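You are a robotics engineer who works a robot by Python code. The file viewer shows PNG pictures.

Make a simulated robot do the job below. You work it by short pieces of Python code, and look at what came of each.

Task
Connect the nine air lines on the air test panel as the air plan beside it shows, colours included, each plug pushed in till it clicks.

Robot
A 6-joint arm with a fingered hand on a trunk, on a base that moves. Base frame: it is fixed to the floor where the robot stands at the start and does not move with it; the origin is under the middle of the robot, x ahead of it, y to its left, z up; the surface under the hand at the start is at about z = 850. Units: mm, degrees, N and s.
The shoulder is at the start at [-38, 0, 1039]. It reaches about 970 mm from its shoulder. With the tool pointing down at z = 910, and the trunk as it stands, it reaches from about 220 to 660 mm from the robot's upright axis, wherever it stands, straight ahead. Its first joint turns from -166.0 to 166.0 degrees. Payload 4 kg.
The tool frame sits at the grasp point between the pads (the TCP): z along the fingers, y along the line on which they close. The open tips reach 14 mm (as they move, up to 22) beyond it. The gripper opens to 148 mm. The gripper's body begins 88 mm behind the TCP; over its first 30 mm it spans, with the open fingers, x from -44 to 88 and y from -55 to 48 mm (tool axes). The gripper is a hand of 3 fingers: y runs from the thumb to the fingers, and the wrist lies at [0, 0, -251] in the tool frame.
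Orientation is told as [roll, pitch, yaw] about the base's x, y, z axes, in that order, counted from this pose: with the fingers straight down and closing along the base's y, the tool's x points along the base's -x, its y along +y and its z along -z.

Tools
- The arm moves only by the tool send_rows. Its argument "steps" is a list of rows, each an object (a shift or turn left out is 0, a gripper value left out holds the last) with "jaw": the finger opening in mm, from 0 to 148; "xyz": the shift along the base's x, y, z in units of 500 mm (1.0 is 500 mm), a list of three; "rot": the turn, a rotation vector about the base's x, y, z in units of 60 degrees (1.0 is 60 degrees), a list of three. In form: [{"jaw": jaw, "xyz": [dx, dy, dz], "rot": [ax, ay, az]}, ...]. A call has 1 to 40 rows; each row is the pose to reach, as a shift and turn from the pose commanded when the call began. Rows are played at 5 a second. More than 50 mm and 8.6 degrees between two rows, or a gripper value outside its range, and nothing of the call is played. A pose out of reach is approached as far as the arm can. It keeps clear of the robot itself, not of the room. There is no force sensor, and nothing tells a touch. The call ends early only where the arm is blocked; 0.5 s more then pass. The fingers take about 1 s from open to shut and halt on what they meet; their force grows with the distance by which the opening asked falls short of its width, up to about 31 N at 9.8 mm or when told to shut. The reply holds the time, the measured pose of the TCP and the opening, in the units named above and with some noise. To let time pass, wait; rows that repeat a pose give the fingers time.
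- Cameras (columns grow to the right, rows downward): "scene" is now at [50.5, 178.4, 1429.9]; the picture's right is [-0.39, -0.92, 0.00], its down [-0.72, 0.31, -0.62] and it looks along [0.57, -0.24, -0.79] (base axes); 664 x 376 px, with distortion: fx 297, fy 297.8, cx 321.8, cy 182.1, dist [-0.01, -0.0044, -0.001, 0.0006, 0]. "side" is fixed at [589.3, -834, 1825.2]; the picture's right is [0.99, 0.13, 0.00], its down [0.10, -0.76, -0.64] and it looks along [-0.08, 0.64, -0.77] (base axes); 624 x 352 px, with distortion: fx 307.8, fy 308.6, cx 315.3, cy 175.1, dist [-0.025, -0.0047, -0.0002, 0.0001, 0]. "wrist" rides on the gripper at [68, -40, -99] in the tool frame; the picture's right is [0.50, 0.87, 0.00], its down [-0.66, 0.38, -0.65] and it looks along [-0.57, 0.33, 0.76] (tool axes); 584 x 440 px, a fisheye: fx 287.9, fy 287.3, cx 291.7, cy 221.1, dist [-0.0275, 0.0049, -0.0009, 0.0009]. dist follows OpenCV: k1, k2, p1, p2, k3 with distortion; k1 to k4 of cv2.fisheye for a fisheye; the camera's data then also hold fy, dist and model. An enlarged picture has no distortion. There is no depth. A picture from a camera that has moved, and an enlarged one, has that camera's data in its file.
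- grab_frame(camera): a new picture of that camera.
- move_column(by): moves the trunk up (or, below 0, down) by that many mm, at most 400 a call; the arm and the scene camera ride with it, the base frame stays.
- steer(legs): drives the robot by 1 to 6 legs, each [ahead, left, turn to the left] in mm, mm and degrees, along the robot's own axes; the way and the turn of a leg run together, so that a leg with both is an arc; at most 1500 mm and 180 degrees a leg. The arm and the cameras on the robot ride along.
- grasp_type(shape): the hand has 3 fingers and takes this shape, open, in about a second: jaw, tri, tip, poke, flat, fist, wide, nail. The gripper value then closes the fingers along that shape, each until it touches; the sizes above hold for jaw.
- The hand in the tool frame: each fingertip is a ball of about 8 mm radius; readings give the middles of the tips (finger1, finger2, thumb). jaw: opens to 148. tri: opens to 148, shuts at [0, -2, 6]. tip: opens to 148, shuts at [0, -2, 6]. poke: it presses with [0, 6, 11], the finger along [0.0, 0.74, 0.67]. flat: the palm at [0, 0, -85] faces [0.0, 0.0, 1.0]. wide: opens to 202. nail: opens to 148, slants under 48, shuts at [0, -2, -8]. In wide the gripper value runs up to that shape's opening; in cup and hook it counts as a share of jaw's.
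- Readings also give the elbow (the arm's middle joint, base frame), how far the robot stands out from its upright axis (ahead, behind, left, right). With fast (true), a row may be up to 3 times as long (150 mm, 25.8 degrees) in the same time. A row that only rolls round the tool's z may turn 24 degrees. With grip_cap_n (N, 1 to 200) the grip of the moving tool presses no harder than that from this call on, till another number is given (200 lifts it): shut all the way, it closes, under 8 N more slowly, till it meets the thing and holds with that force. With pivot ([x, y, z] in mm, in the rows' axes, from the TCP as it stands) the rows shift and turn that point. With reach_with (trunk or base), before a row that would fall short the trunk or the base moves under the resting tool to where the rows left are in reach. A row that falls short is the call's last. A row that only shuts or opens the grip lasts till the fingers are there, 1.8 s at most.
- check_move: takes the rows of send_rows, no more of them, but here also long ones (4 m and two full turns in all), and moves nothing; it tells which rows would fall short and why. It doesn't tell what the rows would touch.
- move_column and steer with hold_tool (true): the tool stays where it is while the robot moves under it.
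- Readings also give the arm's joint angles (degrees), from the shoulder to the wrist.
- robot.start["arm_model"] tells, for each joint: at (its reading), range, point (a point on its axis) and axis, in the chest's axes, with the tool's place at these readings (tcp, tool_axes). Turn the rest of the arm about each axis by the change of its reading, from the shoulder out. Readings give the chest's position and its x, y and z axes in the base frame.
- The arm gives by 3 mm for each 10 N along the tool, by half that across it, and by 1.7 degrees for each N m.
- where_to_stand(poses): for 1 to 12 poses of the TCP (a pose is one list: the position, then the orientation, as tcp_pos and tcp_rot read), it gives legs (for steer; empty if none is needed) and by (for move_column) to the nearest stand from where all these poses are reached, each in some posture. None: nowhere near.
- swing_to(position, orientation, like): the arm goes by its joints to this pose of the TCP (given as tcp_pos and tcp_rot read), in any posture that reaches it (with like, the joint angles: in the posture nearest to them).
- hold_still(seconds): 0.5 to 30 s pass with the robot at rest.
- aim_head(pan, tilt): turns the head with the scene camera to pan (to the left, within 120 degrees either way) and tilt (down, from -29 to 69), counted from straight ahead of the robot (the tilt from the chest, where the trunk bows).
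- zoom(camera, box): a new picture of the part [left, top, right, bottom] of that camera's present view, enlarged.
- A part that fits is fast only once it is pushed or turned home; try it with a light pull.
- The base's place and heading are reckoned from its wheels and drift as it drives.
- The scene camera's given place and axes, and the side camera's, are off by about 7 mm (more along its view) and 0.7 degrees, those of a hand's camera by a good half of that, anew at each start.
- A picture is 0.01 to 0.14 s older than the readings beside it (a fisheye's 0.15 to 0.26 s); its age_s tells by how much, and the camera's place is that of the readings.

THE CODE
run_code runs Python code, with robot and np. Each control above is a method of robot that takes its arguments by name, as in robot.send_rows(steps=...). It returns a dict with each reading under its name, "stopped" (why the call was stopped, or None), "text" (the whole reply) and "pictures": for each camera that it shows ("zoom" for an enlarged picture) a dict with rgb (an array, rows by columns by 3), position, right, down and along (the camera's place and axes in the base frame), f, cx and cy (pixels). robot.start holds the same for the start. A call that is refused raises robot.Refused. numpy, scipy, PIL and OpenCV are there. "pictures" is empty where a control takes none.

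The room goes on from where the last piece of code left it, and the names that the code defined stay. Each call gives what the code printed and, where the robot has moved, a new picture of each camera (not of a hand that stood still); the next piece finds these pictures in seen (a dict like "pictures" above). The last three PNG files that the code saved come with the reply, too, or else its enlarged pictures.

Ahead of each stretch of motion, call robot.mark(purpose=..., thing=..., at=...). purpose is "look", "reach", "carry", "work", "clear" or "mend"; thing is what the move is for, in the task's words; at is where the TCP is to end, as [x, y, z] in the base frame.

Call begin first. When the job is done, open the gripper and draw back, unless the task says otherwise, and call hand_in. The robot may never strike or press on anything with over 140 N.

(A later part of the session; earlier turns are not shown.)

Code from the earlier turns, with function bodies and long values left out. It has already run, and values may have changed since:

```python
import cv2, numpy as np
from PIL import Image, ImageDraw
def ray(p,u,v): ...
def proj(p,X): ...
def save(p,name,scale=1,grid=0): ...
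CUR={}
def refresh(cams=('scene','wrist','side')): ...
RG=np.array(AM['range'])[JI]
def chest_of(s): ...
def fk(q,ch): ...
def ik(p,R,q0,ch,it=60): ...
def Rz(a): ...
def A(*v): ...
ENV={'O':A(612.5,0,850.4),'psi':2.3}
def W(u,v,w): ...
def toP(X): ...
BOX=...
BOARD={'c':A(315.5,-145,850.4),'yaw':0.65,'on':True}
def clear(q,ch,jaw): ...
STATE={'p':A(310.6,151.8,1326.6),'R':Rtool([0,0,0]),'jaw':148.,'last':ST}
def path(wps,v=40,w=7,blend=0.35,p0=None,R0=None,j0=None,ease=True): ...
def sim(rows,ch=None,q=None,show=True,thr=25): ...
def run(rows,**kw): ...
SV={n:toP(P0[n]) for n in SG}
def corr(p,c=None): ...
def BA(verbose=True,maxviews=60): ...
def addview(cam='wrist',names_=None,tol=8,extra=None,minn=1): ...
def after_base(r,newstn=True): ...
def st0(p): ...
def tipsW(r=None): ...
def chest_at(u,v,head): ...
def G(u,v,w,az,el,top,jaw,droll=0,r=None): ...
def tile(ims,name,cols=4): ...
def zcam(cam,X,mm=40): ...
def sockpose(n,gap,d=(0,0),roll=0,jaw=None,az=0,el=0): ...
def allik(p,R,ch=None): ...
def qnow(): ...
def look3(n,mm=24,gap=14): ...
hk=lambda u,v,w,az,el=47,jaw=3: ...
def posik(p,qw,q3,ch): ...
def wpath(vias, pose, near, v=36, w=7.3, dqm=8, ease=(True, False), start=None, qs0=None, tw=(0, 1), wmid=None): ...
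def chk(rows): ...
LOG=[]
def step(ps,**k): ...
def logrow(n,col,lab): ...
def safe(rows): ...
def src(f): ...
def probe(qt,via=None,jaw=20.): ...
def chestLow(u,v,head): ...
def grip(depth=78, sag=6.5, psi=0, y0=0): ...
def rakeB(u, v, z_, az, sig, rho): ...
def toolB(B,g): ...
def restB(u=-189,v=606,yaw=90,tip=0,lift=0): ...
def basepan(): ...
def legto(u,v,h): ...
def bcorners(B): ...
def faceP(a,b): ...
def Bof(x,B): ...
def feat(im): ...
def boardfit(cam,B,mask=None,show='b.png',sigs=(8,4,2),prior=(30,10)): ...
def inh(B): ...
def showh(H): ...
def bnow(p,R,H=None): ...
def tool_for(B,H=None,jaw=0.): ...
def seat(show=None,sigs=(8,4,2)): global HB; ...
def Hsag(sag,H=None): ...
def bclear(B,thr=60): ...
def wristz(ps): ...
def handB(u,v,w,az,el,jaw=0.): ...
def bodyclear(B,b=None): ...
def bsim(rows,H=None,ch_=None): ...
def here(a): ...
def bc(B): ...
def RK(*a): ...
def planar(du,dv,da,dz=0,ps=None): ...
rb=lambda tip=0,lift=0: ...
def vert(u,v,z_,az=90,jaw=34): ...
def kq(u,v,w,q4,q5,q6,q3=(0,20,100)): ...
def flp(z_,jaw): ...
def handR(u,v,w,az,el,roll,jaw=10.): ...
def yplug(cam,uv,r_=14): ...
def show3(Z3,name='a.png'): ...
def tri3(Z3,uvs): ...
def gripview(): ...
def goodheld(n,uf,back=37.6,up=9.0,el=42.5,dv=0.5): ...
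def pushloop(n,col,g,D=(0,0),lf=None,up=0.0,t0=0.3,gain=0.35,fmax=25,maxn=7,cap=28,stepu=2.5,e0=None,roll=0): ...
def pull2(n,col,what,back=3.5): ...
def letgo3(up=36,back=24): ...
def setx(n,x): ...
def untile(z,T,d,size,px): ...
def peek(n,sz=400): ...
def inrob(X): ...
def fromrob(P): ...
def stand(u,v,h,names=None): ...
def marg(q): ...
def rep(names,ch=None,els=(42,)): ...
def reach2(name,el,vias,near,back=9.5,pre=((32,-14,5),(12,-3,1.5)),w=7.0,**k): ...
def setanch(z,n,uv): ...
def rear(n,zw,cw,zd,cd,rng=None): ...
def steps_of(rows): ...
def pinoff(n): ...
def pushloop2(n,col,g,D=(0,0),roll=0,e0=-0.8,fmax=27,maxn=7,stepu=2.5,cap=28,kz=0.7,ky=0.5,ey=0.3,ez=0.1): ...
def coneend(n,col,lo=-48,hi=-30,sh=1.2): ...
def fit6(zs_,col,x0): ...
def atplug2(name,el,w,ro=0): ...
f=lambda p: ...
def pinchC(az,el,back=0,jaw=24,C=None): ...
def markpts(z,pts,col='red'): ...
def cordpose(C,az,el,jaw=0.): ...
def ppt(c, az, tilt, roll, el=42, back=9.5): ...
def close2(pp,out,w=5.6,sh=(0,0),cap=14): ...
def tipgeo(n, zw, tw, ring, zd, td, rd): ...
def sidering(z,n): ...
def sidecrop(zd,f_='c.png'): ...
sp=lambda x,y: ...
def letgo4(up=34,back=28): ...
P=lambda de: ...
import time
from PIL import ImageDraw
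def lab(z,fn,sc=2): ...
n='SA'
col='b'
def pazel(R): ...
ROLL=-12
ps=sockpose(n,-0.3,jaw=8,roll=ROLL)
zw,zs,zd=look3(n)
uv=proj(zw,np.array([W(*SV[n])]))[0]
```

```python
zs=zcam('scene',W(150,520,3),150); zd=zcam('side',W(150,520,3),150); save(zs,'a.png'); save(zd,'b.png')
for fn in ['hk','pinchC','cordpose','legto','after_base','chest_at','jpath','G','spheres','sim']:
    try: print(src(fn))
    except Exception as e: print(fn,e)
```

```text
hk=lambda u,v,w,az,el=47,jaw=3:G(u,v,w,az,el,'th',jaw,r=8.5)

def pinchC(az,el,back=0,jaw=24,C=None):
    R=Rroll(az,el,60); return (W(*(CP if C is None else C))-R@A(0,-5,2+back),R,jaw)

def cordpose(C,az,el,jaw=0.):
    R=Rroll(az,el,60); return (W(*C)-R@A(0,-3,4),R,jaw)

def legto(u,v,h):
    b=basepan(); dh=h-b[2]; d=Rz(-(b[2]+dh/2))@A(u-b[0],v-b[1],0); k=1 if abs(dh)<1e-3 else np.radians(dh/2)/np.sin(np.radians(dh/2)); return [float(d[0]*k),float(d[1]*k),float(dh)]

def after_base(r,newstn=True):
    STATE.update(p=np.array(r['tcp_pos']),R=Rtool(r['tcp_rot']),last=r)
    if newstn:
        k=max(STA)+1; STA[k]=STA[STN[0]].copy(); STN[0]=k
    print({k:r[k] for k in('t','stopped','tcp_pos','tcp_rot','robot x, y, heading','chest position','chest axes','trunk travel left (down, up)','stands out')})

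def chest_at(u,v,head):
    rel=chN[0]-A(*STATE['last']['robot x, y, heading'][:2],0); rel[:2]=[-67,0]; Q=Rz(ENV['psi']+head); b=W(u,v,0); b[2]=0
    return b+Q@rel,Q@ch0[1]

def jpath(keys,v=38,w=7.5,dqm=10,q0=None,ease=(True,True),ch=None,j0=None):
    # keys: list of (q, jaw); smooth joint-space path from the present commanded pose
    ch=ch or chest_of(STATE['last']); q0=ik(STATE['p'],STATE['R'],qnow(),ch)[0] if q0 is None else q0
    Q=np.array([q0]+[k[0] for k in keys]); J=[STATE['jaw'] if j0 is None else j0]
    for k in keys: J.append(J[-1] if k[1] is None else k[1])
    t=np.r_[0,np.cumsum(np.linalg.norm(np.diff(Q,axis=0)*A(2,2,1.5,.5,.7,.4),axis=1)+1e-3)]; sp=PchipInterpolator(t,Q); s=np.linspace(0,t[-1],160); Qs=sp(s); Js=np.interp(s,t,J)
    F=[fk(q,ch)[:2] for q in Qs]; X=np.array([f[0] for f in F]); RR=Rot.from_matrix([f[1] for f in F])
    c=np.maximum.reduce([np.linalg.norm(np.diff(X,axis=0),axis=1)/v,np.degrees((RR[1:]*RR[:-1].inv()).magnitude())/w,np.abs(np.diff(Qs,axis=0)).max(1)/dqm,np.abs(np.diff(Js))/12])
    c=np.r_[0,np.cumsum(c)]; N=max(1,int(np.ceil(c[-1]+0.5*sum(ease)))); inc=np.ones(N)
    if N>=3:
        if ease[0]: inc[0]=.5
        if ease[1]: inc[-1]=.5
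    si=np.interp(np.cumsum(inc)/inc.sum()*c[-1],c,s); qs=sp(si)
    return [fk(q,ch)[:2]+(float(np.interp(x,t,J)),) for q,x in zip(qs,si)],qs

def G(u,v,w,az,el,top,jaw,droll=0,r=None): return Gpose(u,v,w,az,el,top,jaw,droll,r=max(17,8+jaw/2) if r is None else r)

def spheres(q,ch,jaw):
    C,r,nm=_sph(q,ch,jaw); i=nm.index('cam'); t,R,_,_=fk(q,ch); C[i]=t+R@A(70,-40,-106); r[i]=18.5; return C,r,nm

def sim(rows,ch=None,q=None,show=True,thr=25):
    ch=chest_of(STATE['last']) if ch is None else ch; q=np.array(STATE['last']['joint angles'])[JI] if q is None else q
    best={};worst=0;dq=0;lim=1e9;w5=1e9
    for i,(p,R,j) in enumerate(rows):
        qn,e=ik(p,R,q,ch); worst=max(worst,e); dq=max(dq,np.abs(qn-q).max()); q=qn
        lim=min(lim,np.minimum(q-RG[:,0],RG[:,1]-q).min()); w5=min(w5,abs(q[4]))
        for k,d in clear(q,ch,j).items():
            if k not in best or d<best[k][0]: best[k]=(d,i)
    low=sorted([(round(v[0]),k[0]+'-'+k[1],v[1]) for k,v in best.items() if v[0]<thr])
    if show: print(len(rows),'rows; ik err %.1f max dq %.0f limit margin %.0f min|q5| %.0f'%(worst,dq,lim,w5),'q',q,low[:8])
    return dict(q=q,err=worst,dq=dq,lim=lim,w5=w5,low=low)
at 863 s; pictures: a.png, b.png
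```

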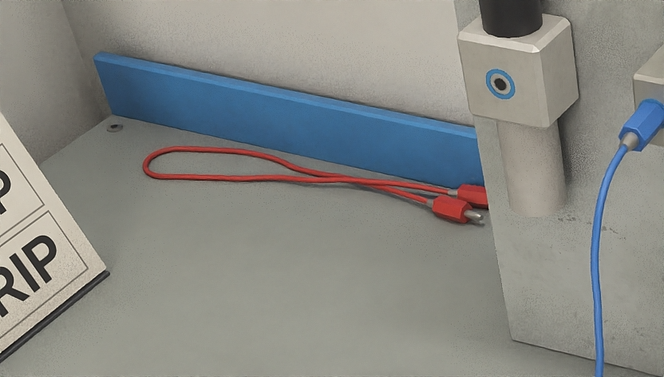

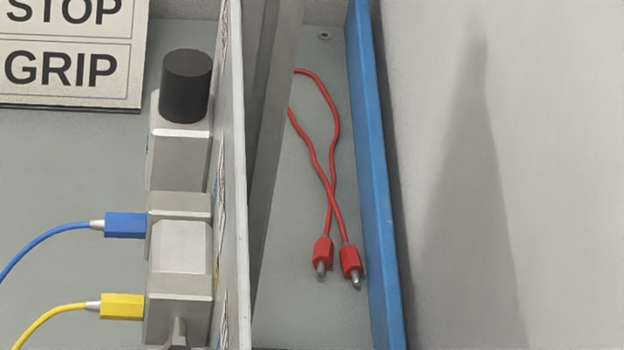

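```python
def ontab(z,x,y,w=2.3):
    o,d_=ray(z,x,y); o=toP(o); d_=Rz(-ENV['psi'])@d_; return o+d_*(w-o[2])/d_[2]
px=[(428,203),(380,192),(340,182),(300,168),(265,157),(230,151),(180,149),(155,153),(146,166),(152,175),(200,179),(260,179),(320,180),(370,181),(420,187),(450,192)]
RED=np.array([ontab(zs,*p) for p in px]); print(RED[:,:2].round()); print(np.linalg.norm(np.diff(RED,axis=0),axis=1).sum())
print([ontab(zd,*p)[:2].round() for p in [(326,236),(332,190),(337,120),(310,73),(292,70),(290,110),(315,160),(345,240)]])
print('rail top',ontab(zs,300,170,0).round(),ontab(zd,360,200,0).round())
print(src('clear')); print(BOARD); print(basepan()); print(STATE['last']['text'][:1500])
```

```text
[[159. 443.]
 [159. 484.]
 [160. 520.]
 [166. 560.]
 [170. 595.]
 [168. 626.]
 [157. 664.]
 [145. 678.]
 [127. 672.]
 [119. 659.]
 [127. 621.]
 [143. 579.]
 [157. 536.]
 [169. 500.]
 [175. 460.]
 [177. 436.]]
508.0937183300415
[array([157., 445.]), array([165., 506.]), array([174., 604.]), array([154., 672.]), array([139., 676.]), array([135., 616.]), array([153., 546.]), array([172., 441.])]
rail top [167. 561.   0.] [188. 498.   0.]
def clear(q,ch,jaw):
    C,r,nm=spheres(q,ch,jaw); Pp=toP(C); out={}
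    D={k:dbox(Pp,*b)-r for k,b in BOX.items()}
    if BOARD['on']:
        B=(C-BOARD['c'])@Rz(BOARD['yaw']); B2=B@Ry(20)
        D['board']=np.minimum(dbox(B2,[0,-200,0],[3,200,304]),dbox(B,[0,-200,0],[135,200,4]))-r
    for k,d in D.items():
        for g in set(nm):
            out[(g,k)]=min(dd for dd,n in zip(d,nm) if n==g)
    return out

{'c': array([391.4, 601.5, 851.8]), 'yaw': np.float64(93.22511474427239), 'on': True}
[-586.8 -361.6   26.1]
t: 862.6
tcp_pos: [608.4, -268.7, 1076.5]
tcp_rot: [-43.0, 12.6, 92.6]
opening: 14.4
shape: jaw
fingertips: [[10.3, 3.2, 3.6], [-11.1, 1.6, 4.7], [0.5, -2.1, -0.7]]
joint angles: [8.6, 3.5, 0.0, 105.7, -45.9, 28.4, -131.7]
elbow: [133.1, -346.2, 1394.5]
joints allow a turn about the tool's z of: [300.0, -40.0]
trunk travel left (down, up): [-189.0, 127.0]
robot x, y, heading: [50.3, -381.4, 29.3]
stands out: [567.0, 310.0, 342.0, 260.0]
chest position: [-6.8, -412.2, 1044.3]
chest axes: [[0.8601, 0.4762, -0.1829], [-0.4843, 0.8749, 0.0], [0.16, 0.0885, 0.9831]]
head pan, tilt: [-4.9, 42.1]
at 863 s; pictures: none, as the robot has not moved
```

```python
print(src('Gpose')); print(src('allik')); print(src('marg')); print(BOX); print(RG)
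for st in [(-612,385,8),(-590,385,8)]:
    chL=chest_at(*st); print(st)
    for nm_,ps in [('hook',hk(143,637,5.5,35)),('hook25',hk(143,637,5.5,25)),('mid',hk(0,520,5.5,15,el=52,jaw=60)),('end',hk(-230,450,5.5,0,el=72,jaw=120)),('pick',G(-70,390,7,0,42,'th',28)),('pick2',G(-30,490,7,-20,42,'th',28)),('P60',sockpose('P',0,roll=-60,jaw=8)),('P+60',sockpose('P',0,roll=60,jaw=8)),('AIR',sockpose('AIR',0,roll=0,jaw=8))]:
        sols=allik(ps[0],ps[1],chL); print(' ',nm_,[q.round() for q in sols], [ (k,round(d_)) for k,d_ in sorted(clear(sols[0],chL,ps[2]).items(),key=lambda x:x[1])[:3]] if sols else None)
```

```text
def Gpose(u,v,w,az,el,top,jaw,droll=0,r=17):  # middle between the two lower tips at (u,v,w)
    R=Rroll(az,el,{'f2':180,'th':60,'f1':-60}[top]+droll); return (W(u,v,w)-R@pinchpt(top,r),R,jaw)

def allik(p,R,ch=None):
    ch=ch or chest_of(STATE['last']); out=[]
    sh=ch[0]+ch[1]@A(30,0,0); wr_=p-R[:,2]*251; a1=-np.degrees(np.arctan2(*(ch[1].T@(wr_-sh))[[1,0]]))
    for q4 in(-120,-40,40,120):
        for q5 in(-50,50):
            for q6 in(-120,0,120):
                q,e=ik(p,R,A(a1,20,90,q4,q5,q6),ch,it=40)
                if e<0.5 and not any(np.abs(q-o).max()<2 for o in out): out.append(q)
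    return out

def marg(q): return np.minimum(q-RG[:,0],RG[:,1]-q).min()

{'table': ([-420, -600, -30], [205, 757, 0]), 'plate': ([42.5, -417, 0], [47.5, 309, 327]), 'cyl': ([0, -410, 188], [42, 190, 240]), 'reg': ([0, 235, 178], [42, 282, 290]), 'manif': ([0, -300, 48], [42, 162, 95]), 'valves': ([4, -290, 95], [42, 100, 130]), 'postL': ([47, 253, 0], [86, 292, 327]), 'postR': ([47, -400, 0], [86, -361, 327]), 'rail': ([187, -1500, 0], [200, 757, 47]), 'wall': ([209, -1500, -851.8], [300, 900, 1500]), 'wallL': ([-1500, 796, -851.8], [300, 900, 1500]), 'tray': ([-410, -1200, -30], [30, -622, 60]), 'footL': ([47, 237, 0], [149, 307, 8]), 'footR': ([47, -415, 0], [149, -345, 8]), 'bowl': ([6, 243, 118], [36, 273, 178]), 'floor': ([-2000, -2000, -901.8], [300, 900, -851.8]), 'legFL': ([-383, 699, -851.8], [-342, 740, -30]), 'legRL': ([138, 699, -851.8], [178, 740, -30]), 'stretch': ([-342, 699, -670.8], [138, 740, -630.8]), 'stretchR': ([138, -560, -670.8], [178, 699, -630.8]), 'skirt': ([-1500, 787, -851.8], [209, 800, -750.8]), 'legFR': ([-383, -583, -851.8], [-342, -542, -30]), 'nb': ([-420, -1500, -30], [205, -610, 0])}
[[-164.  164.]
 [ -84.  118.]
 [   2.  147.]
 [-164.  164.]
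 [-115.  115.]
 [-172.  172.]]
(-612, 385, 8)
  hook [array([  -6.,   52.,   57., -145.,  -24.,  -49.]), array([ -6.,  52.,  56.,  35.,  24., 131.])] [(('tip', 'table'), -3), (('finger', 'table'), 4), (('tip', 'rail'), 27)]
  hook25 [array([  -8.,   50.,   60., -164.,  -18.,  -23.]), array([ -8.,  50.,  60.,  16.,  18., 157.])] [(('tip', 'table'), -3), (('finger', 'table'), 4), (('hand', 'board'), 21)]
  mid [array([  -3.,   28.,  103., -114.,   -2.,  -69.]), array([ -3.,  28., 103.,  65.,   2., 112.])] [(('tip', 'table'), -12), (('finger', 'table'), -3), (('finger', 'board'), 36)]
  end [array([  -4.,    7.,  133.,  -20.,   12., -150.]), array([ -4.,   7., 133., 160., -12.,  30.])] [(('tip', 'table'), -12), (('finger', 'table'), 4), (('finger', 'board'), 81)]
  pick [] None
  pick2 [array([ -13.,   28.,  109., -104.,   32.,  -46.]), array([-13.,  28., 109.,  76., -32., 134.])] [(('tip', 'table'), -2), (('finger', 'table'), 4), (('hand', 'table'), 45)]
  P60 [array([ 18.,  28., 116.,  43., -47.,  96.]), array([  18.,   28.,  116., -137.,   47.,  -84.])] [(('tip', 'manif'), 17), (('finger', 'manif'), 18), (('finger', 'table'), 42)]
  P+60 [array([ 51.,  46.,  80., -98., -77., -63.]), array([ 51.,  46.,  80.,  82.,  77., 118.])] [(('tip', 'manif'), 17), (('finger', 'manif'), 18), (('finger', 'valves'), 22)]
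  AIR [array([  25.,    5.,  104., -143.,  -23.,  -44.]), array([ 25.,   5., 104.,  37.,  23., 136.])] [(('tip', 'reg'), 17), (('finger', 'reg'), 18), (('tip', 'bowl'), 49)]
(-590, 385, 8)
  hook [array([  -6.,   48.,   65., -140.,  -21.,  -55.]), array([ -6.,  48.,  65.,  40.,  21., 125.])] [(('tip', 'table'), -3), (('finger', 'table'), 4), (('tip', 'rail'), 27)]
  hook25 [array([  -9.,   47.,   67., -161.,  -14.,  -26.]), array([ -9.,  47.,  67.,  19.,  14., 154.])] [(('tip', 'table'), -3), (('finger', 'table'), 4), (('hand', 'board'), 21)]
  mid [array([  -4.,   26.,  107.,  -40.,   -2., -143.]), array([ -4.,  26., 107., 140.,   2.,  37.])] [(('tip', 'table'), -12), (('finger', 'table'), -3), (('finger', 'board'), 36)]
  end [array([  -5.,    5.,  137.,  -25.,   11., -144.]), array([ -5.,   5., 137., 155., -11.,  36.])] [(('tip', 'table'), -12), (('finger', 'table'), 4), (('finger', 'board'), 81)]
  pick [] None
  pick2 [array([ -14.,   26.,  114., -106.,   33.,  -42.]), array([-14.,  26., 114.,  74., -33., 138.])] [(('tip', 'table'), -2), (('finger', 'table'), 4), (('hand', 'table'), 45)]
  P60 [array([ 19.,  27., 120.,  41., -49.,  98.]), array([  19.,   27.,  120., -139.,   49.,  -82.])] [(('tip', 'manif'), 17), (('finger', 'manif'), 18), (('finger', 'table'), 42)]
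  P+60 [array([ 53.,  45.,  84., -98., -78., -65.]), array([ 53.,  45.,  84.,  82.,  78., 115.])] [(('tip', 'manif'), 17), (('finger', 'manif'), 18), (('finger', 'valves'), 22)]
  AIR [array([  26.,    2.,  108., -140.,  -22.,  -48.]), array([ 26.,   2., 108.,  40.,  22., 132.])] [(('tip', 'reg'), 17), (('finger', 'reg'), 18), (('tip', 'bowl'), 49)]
at 863 s; pictures: none, as the robot has not moved
```

```python
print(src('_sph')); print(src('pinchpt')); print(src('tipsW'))
rows=letgo4()
p0,R0,j0=rows[-1]
ch=chest_of(STATE['last'])
# travel pose: on the way to the hook posture
qt=A(12,-8,108,-80,10,-110); pt,Rt=fk(qt,ch)[:2]; print(toP(pt).round(), np.degrees(np.arcsin(Rt[2,2])))
q0=ik(p0,R0,qnow(),ch)[0]; print(q0.round())
for qt in [A(8,-12,112,-70,15,-115),A(8,-14,108,-80,10,-110),A(5,-10,104,-80,10,-110)]:
    pt,Rt=fk(qt,ch)[:2]; print(qt,toP(pt).round(), np.degrees(np.arcsin(Rt[2,2])).round(), toP(fk(qt,chest_at(-612,385,8))[0]).round())
print(legto(-612,385,8))
```

```text
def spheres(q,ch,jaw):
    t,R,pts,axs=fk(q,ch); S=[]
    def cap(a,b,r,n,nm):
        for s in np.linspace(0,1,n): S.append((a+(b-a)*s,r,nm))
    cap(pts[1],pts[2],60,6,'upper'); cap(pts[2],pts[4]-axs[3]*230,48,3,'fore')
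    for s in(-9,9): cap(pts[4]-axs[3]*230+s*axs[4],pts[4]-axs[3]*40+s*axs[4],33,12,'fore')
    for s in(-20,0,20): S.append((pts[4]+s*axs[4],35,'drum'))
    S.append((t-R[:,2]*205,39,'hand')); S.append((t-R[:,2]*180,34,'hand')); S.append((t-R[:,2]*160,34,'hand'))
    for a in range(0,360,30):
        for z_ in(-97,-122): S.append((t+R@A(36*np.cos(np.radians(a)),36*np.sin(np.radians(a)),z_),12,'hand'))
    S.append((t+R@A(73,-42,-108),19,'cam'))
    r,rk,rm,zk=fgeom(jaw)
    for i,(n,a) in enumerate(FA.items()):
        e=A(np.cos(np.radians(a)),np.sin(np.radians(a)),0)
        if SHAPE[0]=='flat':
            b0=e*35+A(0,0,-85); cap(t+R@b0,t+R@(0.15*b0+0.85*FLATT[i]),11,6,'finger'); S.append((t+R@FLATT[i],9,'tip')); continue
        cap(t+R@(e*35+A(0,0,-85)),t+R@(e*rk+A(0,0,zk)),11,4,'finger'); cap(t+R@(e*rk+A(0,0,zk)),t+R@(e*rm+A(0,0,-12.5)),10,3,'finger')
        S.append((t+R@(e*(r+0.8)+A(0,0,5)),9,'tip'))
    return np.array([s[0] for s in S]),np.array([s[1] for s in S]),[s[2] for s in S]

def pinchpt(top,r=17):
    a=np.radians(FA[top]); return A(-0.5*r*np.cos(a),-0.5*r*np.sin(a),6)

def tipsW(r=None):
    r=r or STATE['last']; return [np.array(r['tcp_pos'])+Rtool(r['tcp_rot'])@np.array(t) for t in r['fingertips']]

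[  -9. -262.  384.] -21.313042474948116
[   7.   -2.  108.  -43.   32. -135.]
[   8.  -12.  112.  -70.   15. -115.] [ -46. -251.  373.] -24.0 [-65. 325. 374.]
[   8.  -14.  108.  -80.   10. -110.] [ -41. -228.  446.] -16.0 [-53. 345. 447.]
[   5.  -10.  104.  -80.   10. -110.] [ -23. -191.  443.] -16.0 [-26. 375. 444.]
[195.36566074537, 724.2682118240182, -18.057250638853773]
at 863 s; pictures: none, as the robot has not moved
```

```python
rows=letgo4()[:2]; p0,R0,j0=rows[-1]
q0=ik(p0,R0,qnow(),ch)[0]; qw=A(-65,20,-120); q3,e=posik(W(-105,-268,325),qw,q0[:3],ch); qt=np.r_[q3,qw]; pt,Rt=fk(qt,ch)[:2]; print(qt.round(),e)
r2,qs=wpath([(-55,-281,256)],(pt,Rt,12),qw,start=rows[-1],v=24,ease=(True,True))
r2=[(p,R,(26 if i<3 else j)) for i,(p,R,j) in enumerate(r2)]
rows+=r2; chk(rows); print([ (toP(p).round(),round(j)) for p,R,j in rows]); safe(rows)
robot.mark(purpose='clear',thing='blue plug in STOP A',at=pt.tolist())
run(rows,grip_cap_n=8); refresh(); print(coneend('SA','b'))
zd=zcam('side',W(-40,-250,150),110); save(zd,'a.png'); print(toP(fk(qnow(),chest_at(-612,385,8))[0]).round())
```

```text
[   6.  -18.  122.  -65.   20. -120.] 4.4849921962956545e-05
9 rows; ik err 0.0 max dq 4 limit margin 25 min|q5| 20 q [   5.7  -17.7  121.8  -65.    20.  -120. ] [(2, 'tip-cyl', 0), (8, 'finger-cyl', 0)]
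every row is in reach
[(array([ -27., -281.,  223.]), 15), (array([ -32., -281.,  225.]), 21), (array([ -38., -281.,  234.]), 26), (array([ -51., -281.,  250.]), 26), (array([ -63., -280.,  267.]), 26), (array([ -75., -278.,  284.]), 16), (array([ -87., -275.,  300.]), 14), (array([ -99., -271.,  317.]), 13), (array([-105., -268.,  325.]), 12)]
t 864.9 stopped None tcp [526.2, -260.2, 1177.6] [-57.7, 14.1, 100.3] err [0.2 0.5 0.8] [-0.3  0.2  0.2] open 14.9
(np.float64(-36.1), np.float64(0.7), np.float64(13.8))
[-126.  327.  327.]
at 865 s; pictures: scene, wrist, side, a.png
```

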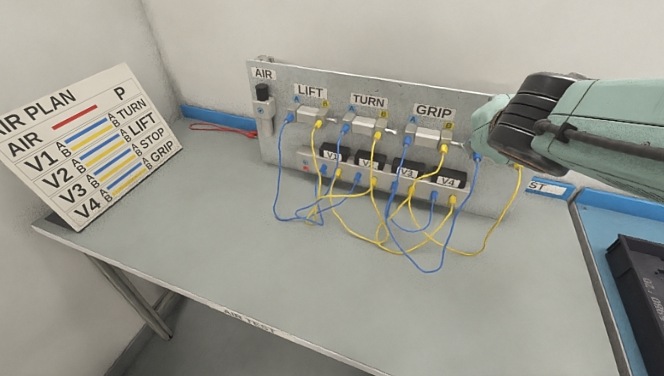

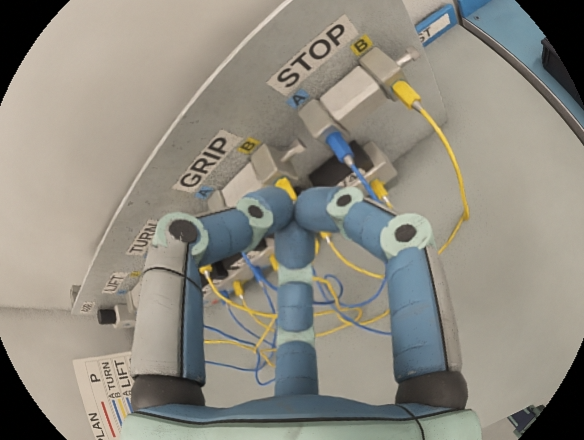

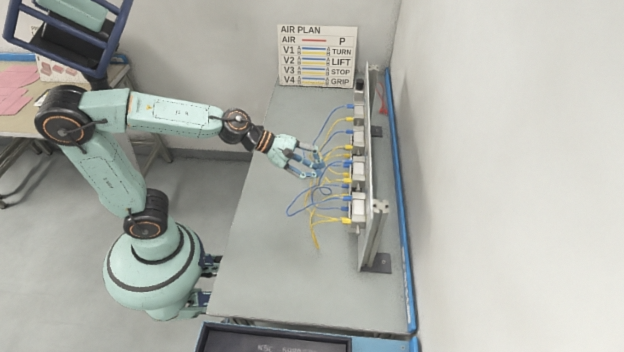

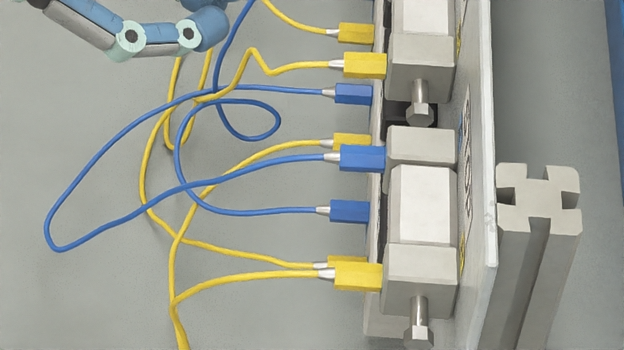

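```python
robot.mark(purpose='reach',thing='red air line at the back of the bench',at=W(-126,327,327).tolist())
r=robot.steer(legs=[legto(-612,385,8)]); after_base(r); refresh(); print(addview('scene',tol=16)); BA(); print(basepan())
```

```text
{'t': 871.7, 'stopped': None, 'tcp_pos': [488.2, 347.8, 1177.2], 'tcp_rot': [-57.6, 14.1, 82.2], 'robot x, y, heading': [-2.0, 379.4, 11.2], 'chest position': [-66.7, 366.9, 1043.7], 'chest axes': [[0.9651, 0.1877, -0.1824], [-0.1908, 0.9816, 0.0003], [0.1791, 0.0345, 0.9832]], 'trunk travel left (down, up)': [-189.0, 127.0], 'stands out': [497.0, 311.0, 341.0, 260.0]}
scene rings ['P']
{'P': array([0.6, 0. , 0.8])}
cost 45.6 n 226 worst [('TL', 2, 2.8), ('Y4a', 2, 1.8), ('Y1b', 10, 1.5)] wrist [-1.82 -5.07 -8.87 -0.03  0.1   0.04] sta [622.17  19.54   3.08] oz 851.8 rows 73.0 213.3 last e [ 0.  0. -0. -0.  0.  0.]
[-603.9  392.9    8.1]
at 872 s; pictures: scene, wrist, side, 2965_zoom.png, 2966_zoom.png, 2967_zoom.png
```

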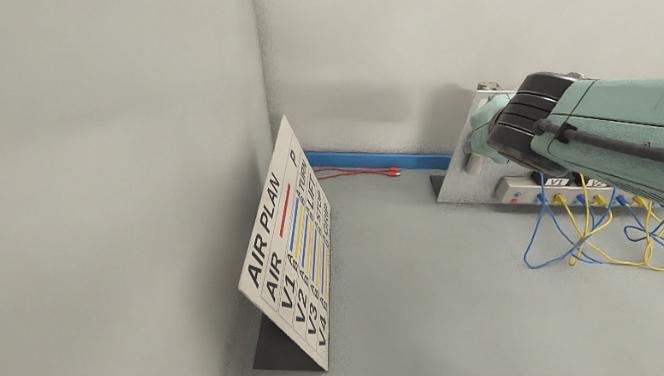

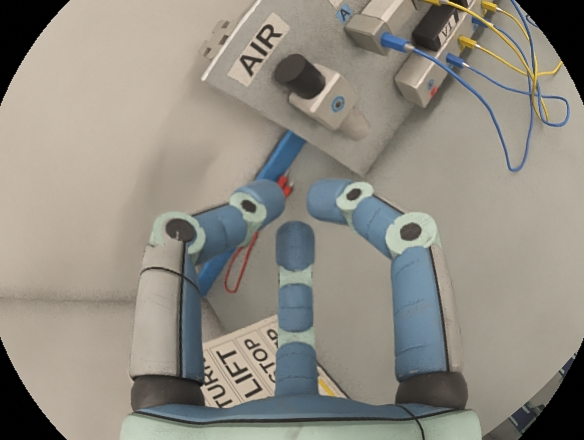

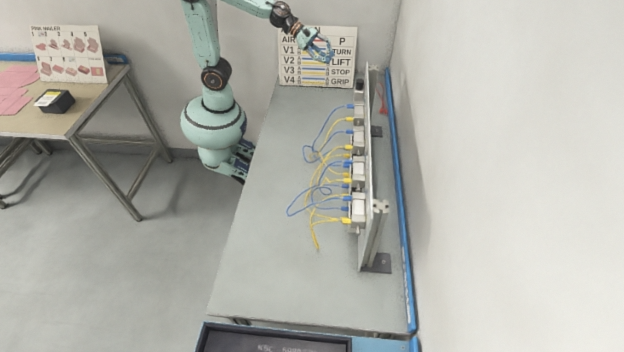

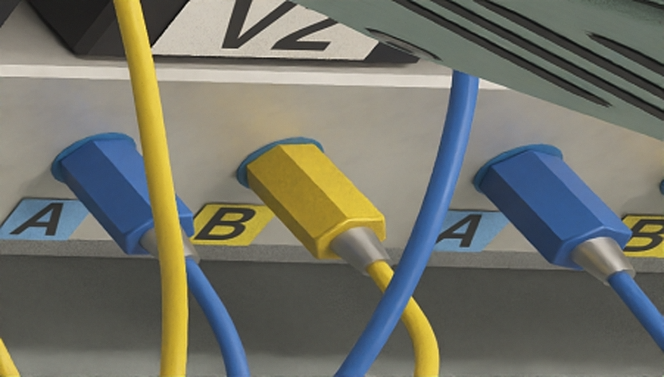

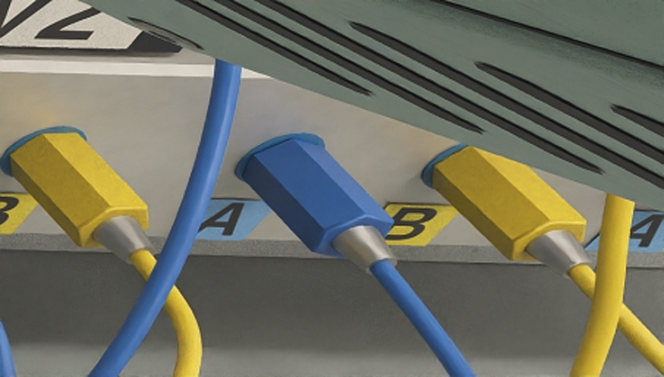

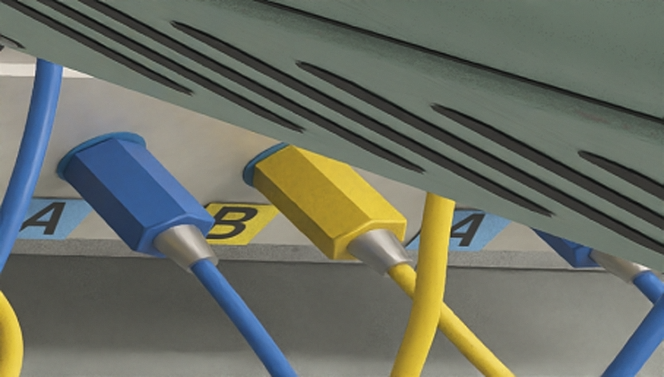

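```python
print(STATE['last']['opening'],STATE['last']['fingertips'],STATE['jaw'])
print(addview('wrist',tol=12)); BA(); print(basepan())
zw=zcam('wrist',W(150,560,3),170); zs=zcam('scene',W(150,520,3),170)
def drawred(z,fn,L=None):
    im=Image.fromarray(z['rgb']).resize((z['rgb'].shape[1]*3//2,z['rgb'].shape[0]*3//2),Image.LANCZOS); dr=ImageDraw.Draw(im)
    for x,y in proj(z,np.array([W(*p) for p in (RED if L is None else L)]))*1.5: dr.ellipse([x-2,y-2,x+2,y+2],fill=(0,255,0))
    im.save(fn)
drawred(zw,'a.png'); drawred(zs,'b.png'); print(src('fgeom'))
```

```text
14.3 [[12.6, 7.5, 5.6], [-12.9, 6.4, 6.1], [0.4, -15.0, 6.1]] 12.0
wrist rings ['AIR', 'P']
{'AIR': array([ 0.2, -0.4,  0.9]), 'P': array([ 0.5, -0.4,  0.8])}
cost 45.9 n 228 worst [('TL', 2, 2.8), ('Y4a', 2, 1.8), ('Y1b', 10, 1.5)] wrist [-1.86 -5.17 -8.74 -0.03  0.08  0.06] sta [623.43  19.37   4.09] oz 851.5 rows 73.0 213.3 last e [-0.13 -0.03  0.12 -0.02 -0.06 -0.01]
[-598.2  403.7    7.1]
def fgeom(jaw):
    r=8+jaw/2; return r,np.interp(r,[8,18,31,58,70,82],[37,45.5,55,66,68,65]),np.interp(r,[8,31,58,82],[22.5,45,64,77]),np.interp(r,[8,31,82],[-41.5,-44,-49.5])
at 872 s; pictures: a.png, b.png
```

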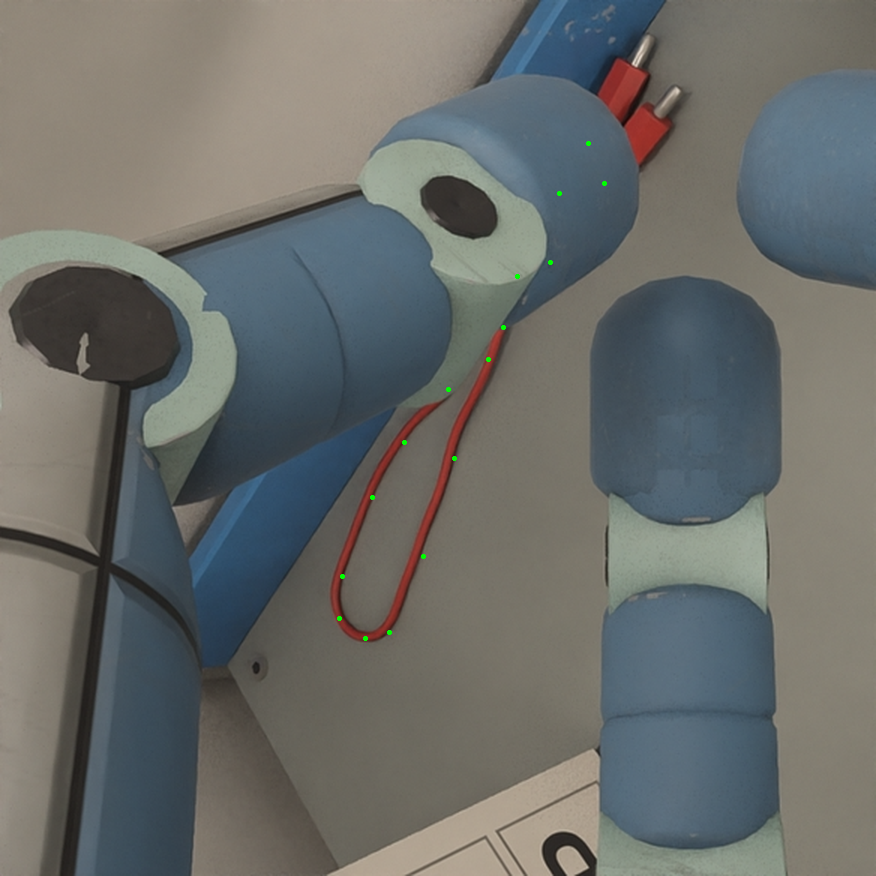

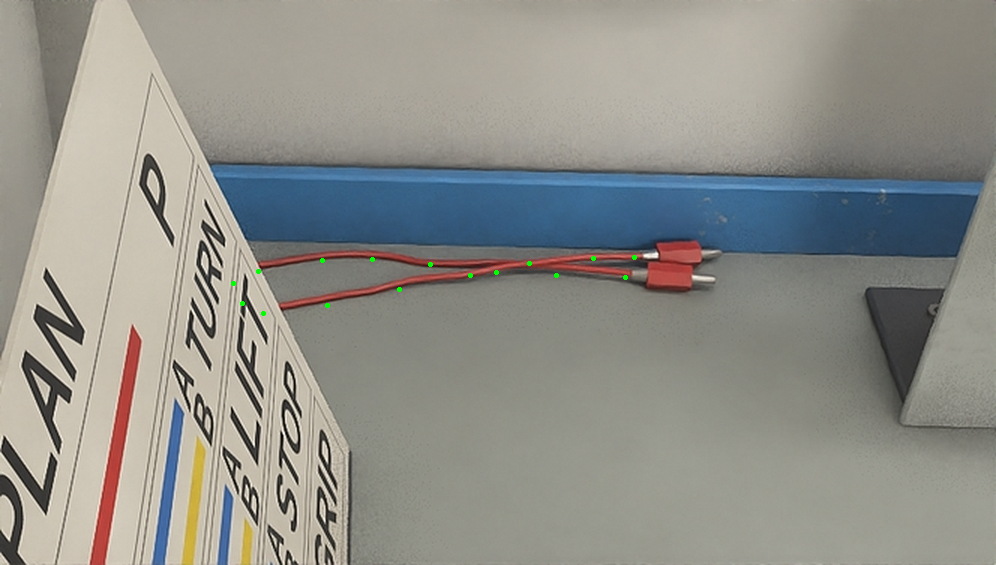

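```python
print([ontab(zw,x/1.5,y/1.5)[:2].round() for x,y in [(412,570),(430,525),(341,565),(358,515),(368,637)]])
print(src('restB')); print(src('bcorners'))
BOARD['c']=W(-195,603,0); BOARD['yaw']=ENV['psi']+90
def drawboard(cam,B,fn):
    z=corr(CUR[cam],cam); z=st0(z) if cam=='side' else z
    im=Image.fromarray(z['rgb']).resize((z['rgb'].shape[1]*2,z['rgb'].shape[0]*2),Image.LANCZOS); dr=ImageDraw.Draw(im)
    for x,y in proj(z,np.array(bcorners(B)))*2: dr.ellipse([x-3,y-3,x+3,y+3],outline=(255,0,0))
    im.save(fn)
try: drawboard('scene',restB(-195,603,90),'a.png')
except Exception as e: print(e)
HKU,HKV=147,636
pre=hk(HKU-14,HKV-10,50,35)
rows,qs=wpath([(-30,450,270),(70,575,140)],pre,(-145,-24,-49))
rows+=path([hk(HKU-3,HKV-2,20,35)+(12,)],v=16,p0=rows[-1][0],R0=rows[-1][1],j0=rows[-1][2],ease=False)
s_=chk(rows); print(qs[::3].round()); print(sim(rows,thr=60)['low'])
```

```text
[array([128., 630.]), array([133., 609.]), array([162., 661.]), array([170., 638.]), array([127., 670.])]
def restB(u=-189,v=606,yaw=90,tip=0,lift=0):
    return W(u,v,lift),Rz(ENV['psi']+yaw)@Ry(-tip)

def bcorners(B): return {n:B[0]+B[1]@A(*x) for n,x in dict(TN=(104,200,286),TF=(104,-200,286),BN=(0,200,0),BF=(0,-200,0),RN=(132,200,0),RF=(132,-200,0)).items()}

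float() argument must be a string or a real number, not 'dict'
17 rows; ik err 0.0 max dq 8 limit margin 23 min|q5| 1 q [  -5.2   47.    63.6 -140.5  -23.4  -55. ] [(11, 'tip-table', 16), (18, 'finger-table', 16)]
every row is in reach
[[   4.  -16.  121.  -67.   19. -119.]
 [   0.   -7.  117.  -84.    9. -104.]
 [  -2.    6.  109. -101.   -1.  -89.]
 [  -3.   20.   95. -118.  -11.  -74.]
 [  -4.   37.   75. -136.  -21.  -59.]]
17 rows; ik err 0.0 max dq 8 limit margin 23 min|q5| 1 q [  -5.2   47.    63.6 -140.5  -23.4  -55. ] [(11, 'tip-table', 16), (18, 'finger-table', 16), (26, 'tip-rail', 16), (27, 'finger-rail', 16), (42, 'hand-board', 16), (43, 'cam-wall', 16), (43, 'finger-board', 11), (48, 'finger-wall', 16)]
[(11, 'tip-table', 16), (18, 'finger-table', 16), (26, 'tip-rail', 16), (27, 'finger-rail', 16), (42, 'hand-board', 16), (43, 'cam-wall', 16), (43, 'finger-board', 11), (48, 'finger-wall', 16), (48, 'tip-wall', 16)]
at 872 s; pictures: scene, wrist, side
```

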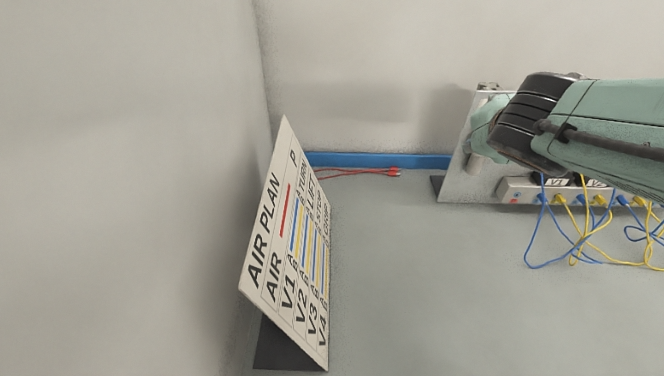

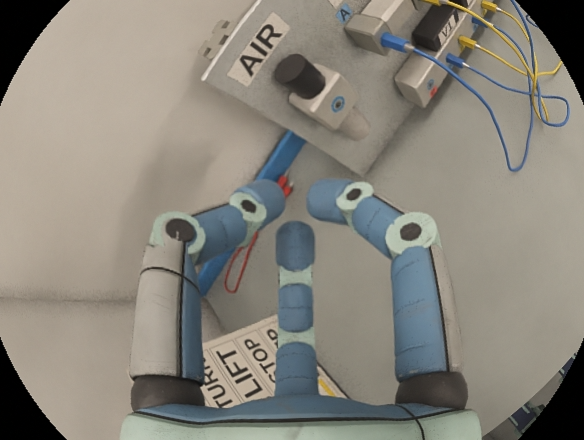

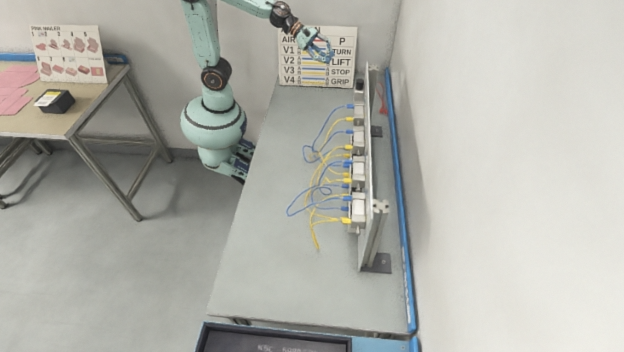

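```python
def drawboard(cam,B,fn):
    z=corr(CUR[cam],cam); z=st0(z) if cam=='side' else z
    im=Image.fromarray(z['rgb']).resize((z['rgb'].shape[1]*2,z['rgb'].shape[0]*2),Image.LANCZOS); dr=ImageDraw.Draw(im)
    for x,y in proj(z,np.array(list(bcorners(B).values())))*2: dr.ellipse([x-3,y-3,x+3,y+3],outline=(255,0,0))
    im.save(fn)
drawboard('scene',restB(-195,603,90),'c.png')
```

```text
at 872 s; pictures: c.png
```

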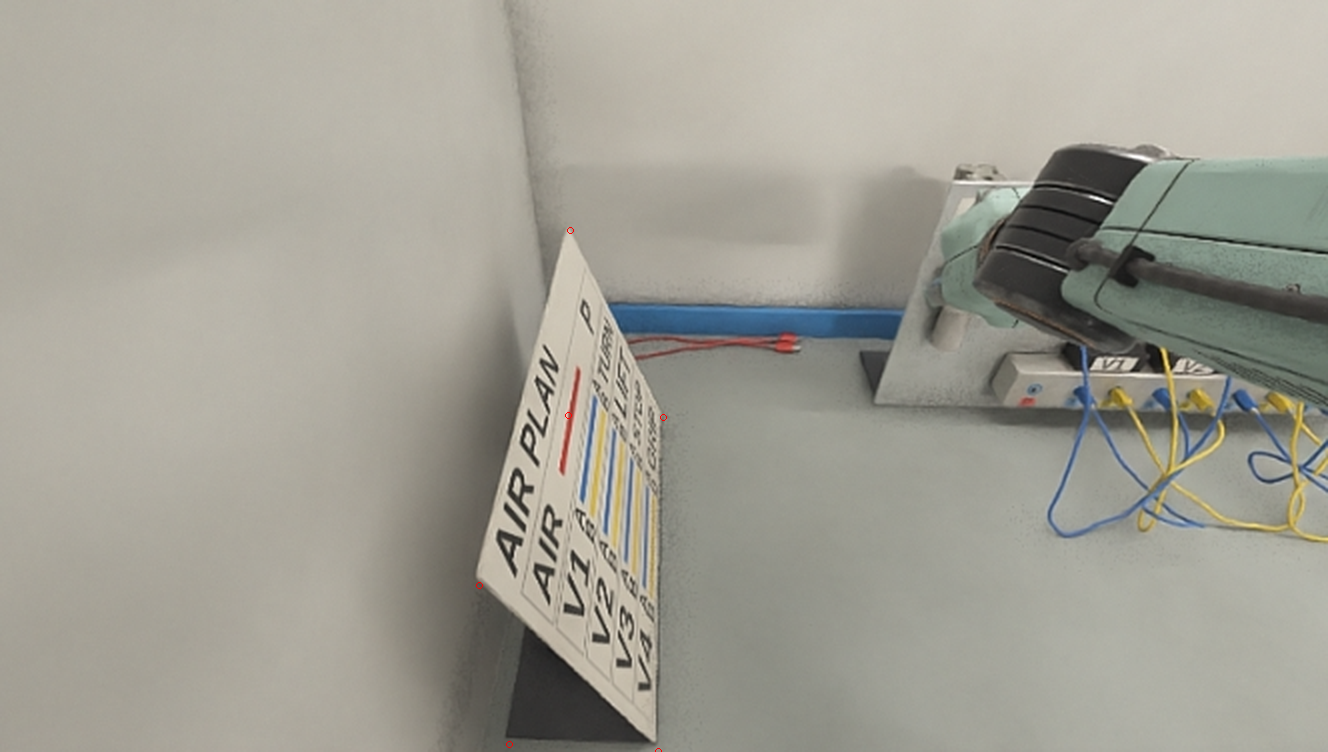

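```python
STATE['jaw']=14; safe(rows)
robot.mark(purpose='reach',thing='red air line',at=hk(HKU,HKV,5.5,35)[0].tolist())
r=run(rows,grip_cap_n=8); print(qnow().round(),r['fingertips']); refresh()
T=np.array([toP(t) for t in tipsW()]); print(T.round(1))
zw=zcam('wrist',W(150,630,3),90); drawred(zw,'a.png',[(x[0],x[1],2.3) for x in T]+list(RED))
```

```text
t 875.5 stopped None tcp [722.5, 661.9, 878.0] [-43.3, -0.2, 129.1] err [ 1.4  0.5 -0.8] [ 0.3 -0.1  0. ] open 3.2
[  -5.   47.   64. -139.  -23.  -56.] [[8.5, 4.7, 5.7], [-9.6, 5.1, 6.1], [0.6, -8.9, 6.0]]
[[149.9 627.2  19.1]
 [139.5 642.   18.5]
 [153.7 639.4  28.2]]
at 876 s; pictures: scene, wrist, side, a.png
```

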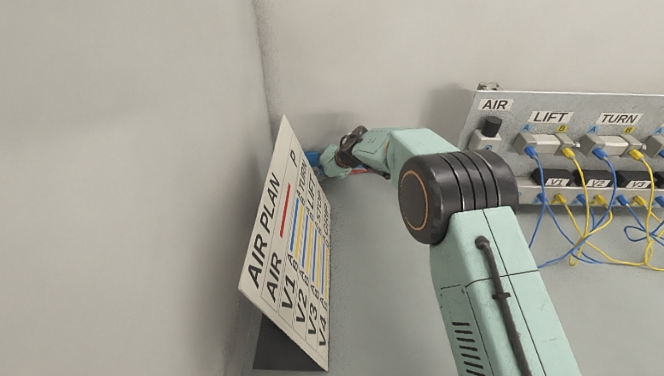

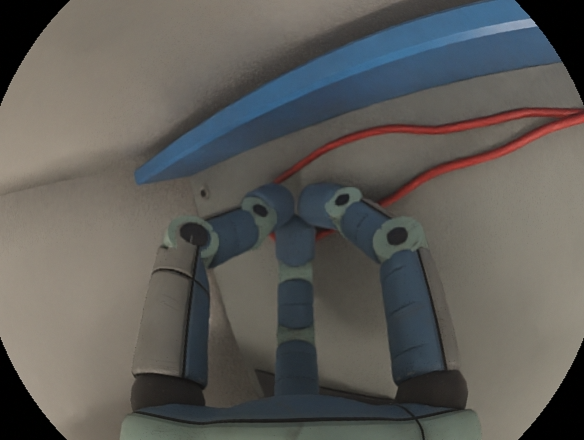

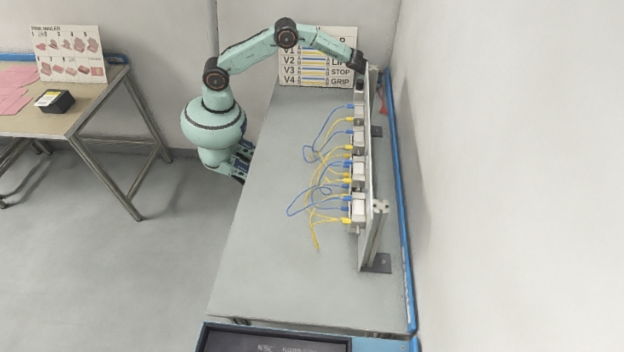

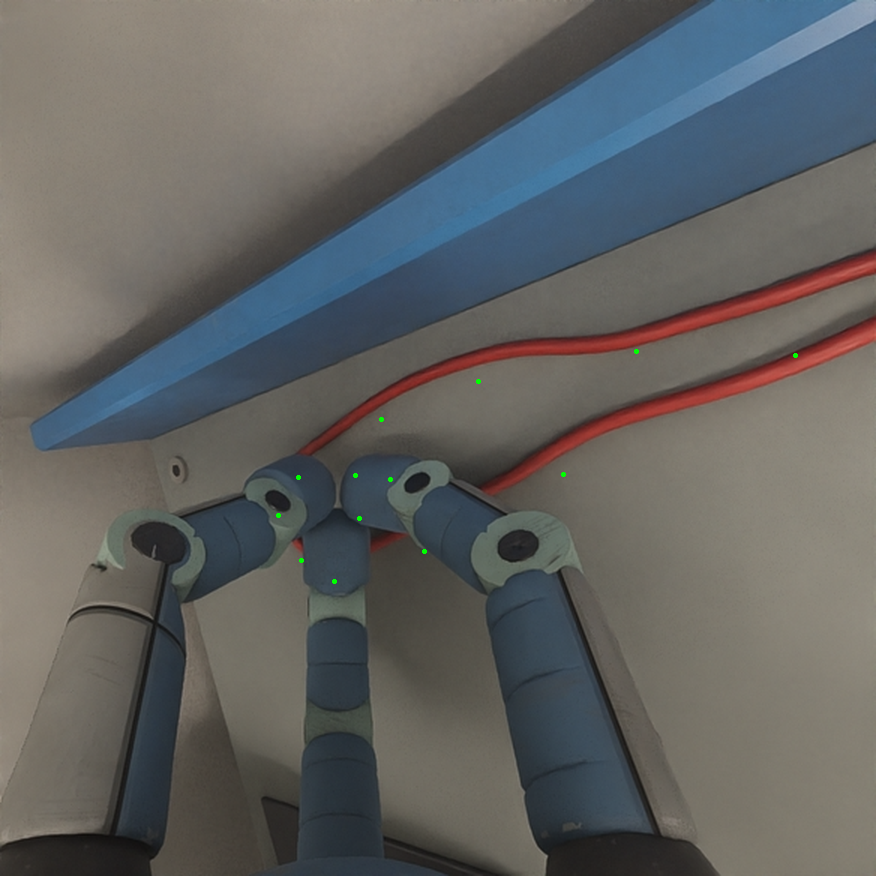

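```python
print('near',[ontab(zw,x/1.5,y/1.5)[:2].round() for x,y in [(298,545),(385,545),(490,490),(600,428)]])
print('far',[ontab(zw,x/1.5,y/1.5)[:2].round() for x,y in [(305,450),(400,385),(530,348)]])
print('rail foot',[ontab(zw,x/1.5,y/1.5,0)[:2].round() for x,y in [(300,382),(600,256),(850,152)]])
# fingertip readings against opening, from the record
import re
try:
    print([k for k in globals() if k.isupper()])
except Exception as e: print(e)
```

```text
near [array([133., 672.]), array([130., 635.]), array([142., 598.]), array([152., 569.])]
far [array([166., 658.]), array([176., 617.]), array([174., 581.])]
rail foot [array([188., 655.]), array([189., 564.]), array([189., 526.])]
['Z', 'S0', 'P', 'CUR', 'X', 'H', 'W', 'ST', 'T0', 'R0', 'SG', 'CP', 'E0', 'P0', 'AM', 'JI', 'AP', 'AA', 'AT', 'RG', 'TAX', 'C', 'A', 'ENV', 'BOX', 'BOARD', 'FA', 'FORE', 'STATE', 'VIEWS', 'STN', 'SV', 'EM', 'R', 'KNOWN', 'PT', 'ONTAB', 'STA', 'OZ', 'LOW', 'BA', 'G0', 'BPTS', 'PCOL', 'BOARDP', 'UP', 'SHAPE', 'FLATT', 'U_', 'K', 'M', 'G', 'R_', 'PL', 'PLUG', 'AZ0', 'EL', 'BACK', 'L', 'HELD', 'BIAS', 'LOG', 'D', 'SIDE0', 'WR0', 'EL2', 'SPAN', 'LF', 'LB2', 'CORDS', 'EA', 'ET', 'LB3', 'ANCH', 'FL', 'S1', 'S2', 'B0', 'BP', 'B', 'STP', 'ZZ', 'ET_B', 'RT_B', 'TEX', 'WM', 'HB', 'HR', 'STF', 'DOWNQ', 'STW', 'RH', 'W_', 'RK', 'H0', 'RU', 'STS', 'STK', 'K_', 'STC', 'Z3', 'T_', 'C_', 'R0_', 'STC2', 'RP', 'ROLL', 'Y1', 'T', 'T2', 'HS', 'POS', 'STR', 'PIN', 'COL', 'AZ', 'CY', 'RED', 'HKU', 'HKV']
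at 876 s; pictures: none, as the robot has not moved
```

```python
hk2=lambda u,v,az,el,jaw,w=5.6:G(u,v,w,az,el,'th',jaw,r=8.7+jaw/2)
r1_=path([hk2(152,636,35,47,3,w=11),hk2(152,636,35,47,3)+(6,)],v=9,ease=False)
r2_=path([hk2(95,596,35,47,3)+(20,),hk2(20,533,33,49,26),hk2(-80,468,28,55,76),hk2(-170,423,23,61,108)],v=28,p0=r1_[-1][0],R0=r1_[-1][1],j0=3)
chk(r1_+r2_); print(sim(r1_+r2_,thr=45)['low']); safe(r1_+r2_)
robot.mark(purpose='reach',thing='red air line',at=r1_[-1][0].tolist())
r=run(r1_,grip_cap_n=8); print(np.array([toP(t) for t in tipsW()]).round(1))
zw=zcam('wrist',W(150,630,3),70) if not refresh(('wrist',)) else zcam('wrist',W(150,630,3),70); save(zw,'a.png')
```

```text
18 rows; ik err 0.0 max dq 8 limit margin 18 min|q5| 14 q [   9.6   10.2  129.2 -104.   -14.   -97.5] [(-3, 'tip-table', 11), (4, 'finger-table', 2), (17, 'tip-rail', 2), (18, 'finger-rail', 2), (22, 'finger-board', 7)]
every row is in reach
18 rows; ik err 0.0 max dq 8 limit margin 18 min|q5| 14 q [   9.6   10.2  129.2 -104.   -14.   -97.5] [(-3, 'tip-table', 11), (4, 'finger-table', 2), (17, 'tip-rail', 2), (18, 'finger-rail', 2), (22, 'finger-board', 7), (33, 'hand-board', 5), (34, 'cam-wall', 2), (39, 'tip-wall', 2)]
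[(-3, 'tip-table', 11), (4, 'finger-table', 2), (17, 'tip-rail', 2), (18, 'finger-rail', 2), (22, 'finger-board', 7), (33, 'hand-board', 5), (34, 'cam-wall', 2), (39, 'tip-wall', 2), (40, 'finger-wall', 2), (40, 'tip-board', 8)]
t 876.5 stopped None tcp [728.5, 666.2, 866.5] [-43.3, -0.3, 129.0] err [-0.9  1.8  1.5] [ 0.4 -0.  -0.1] open 3.5
[[156.5 631.5   7.2]
 [147.  645.8   7.7]
 [160.  643.2  16.7]]
at 877 s; pictures: scene, wrist, side, a.png
```

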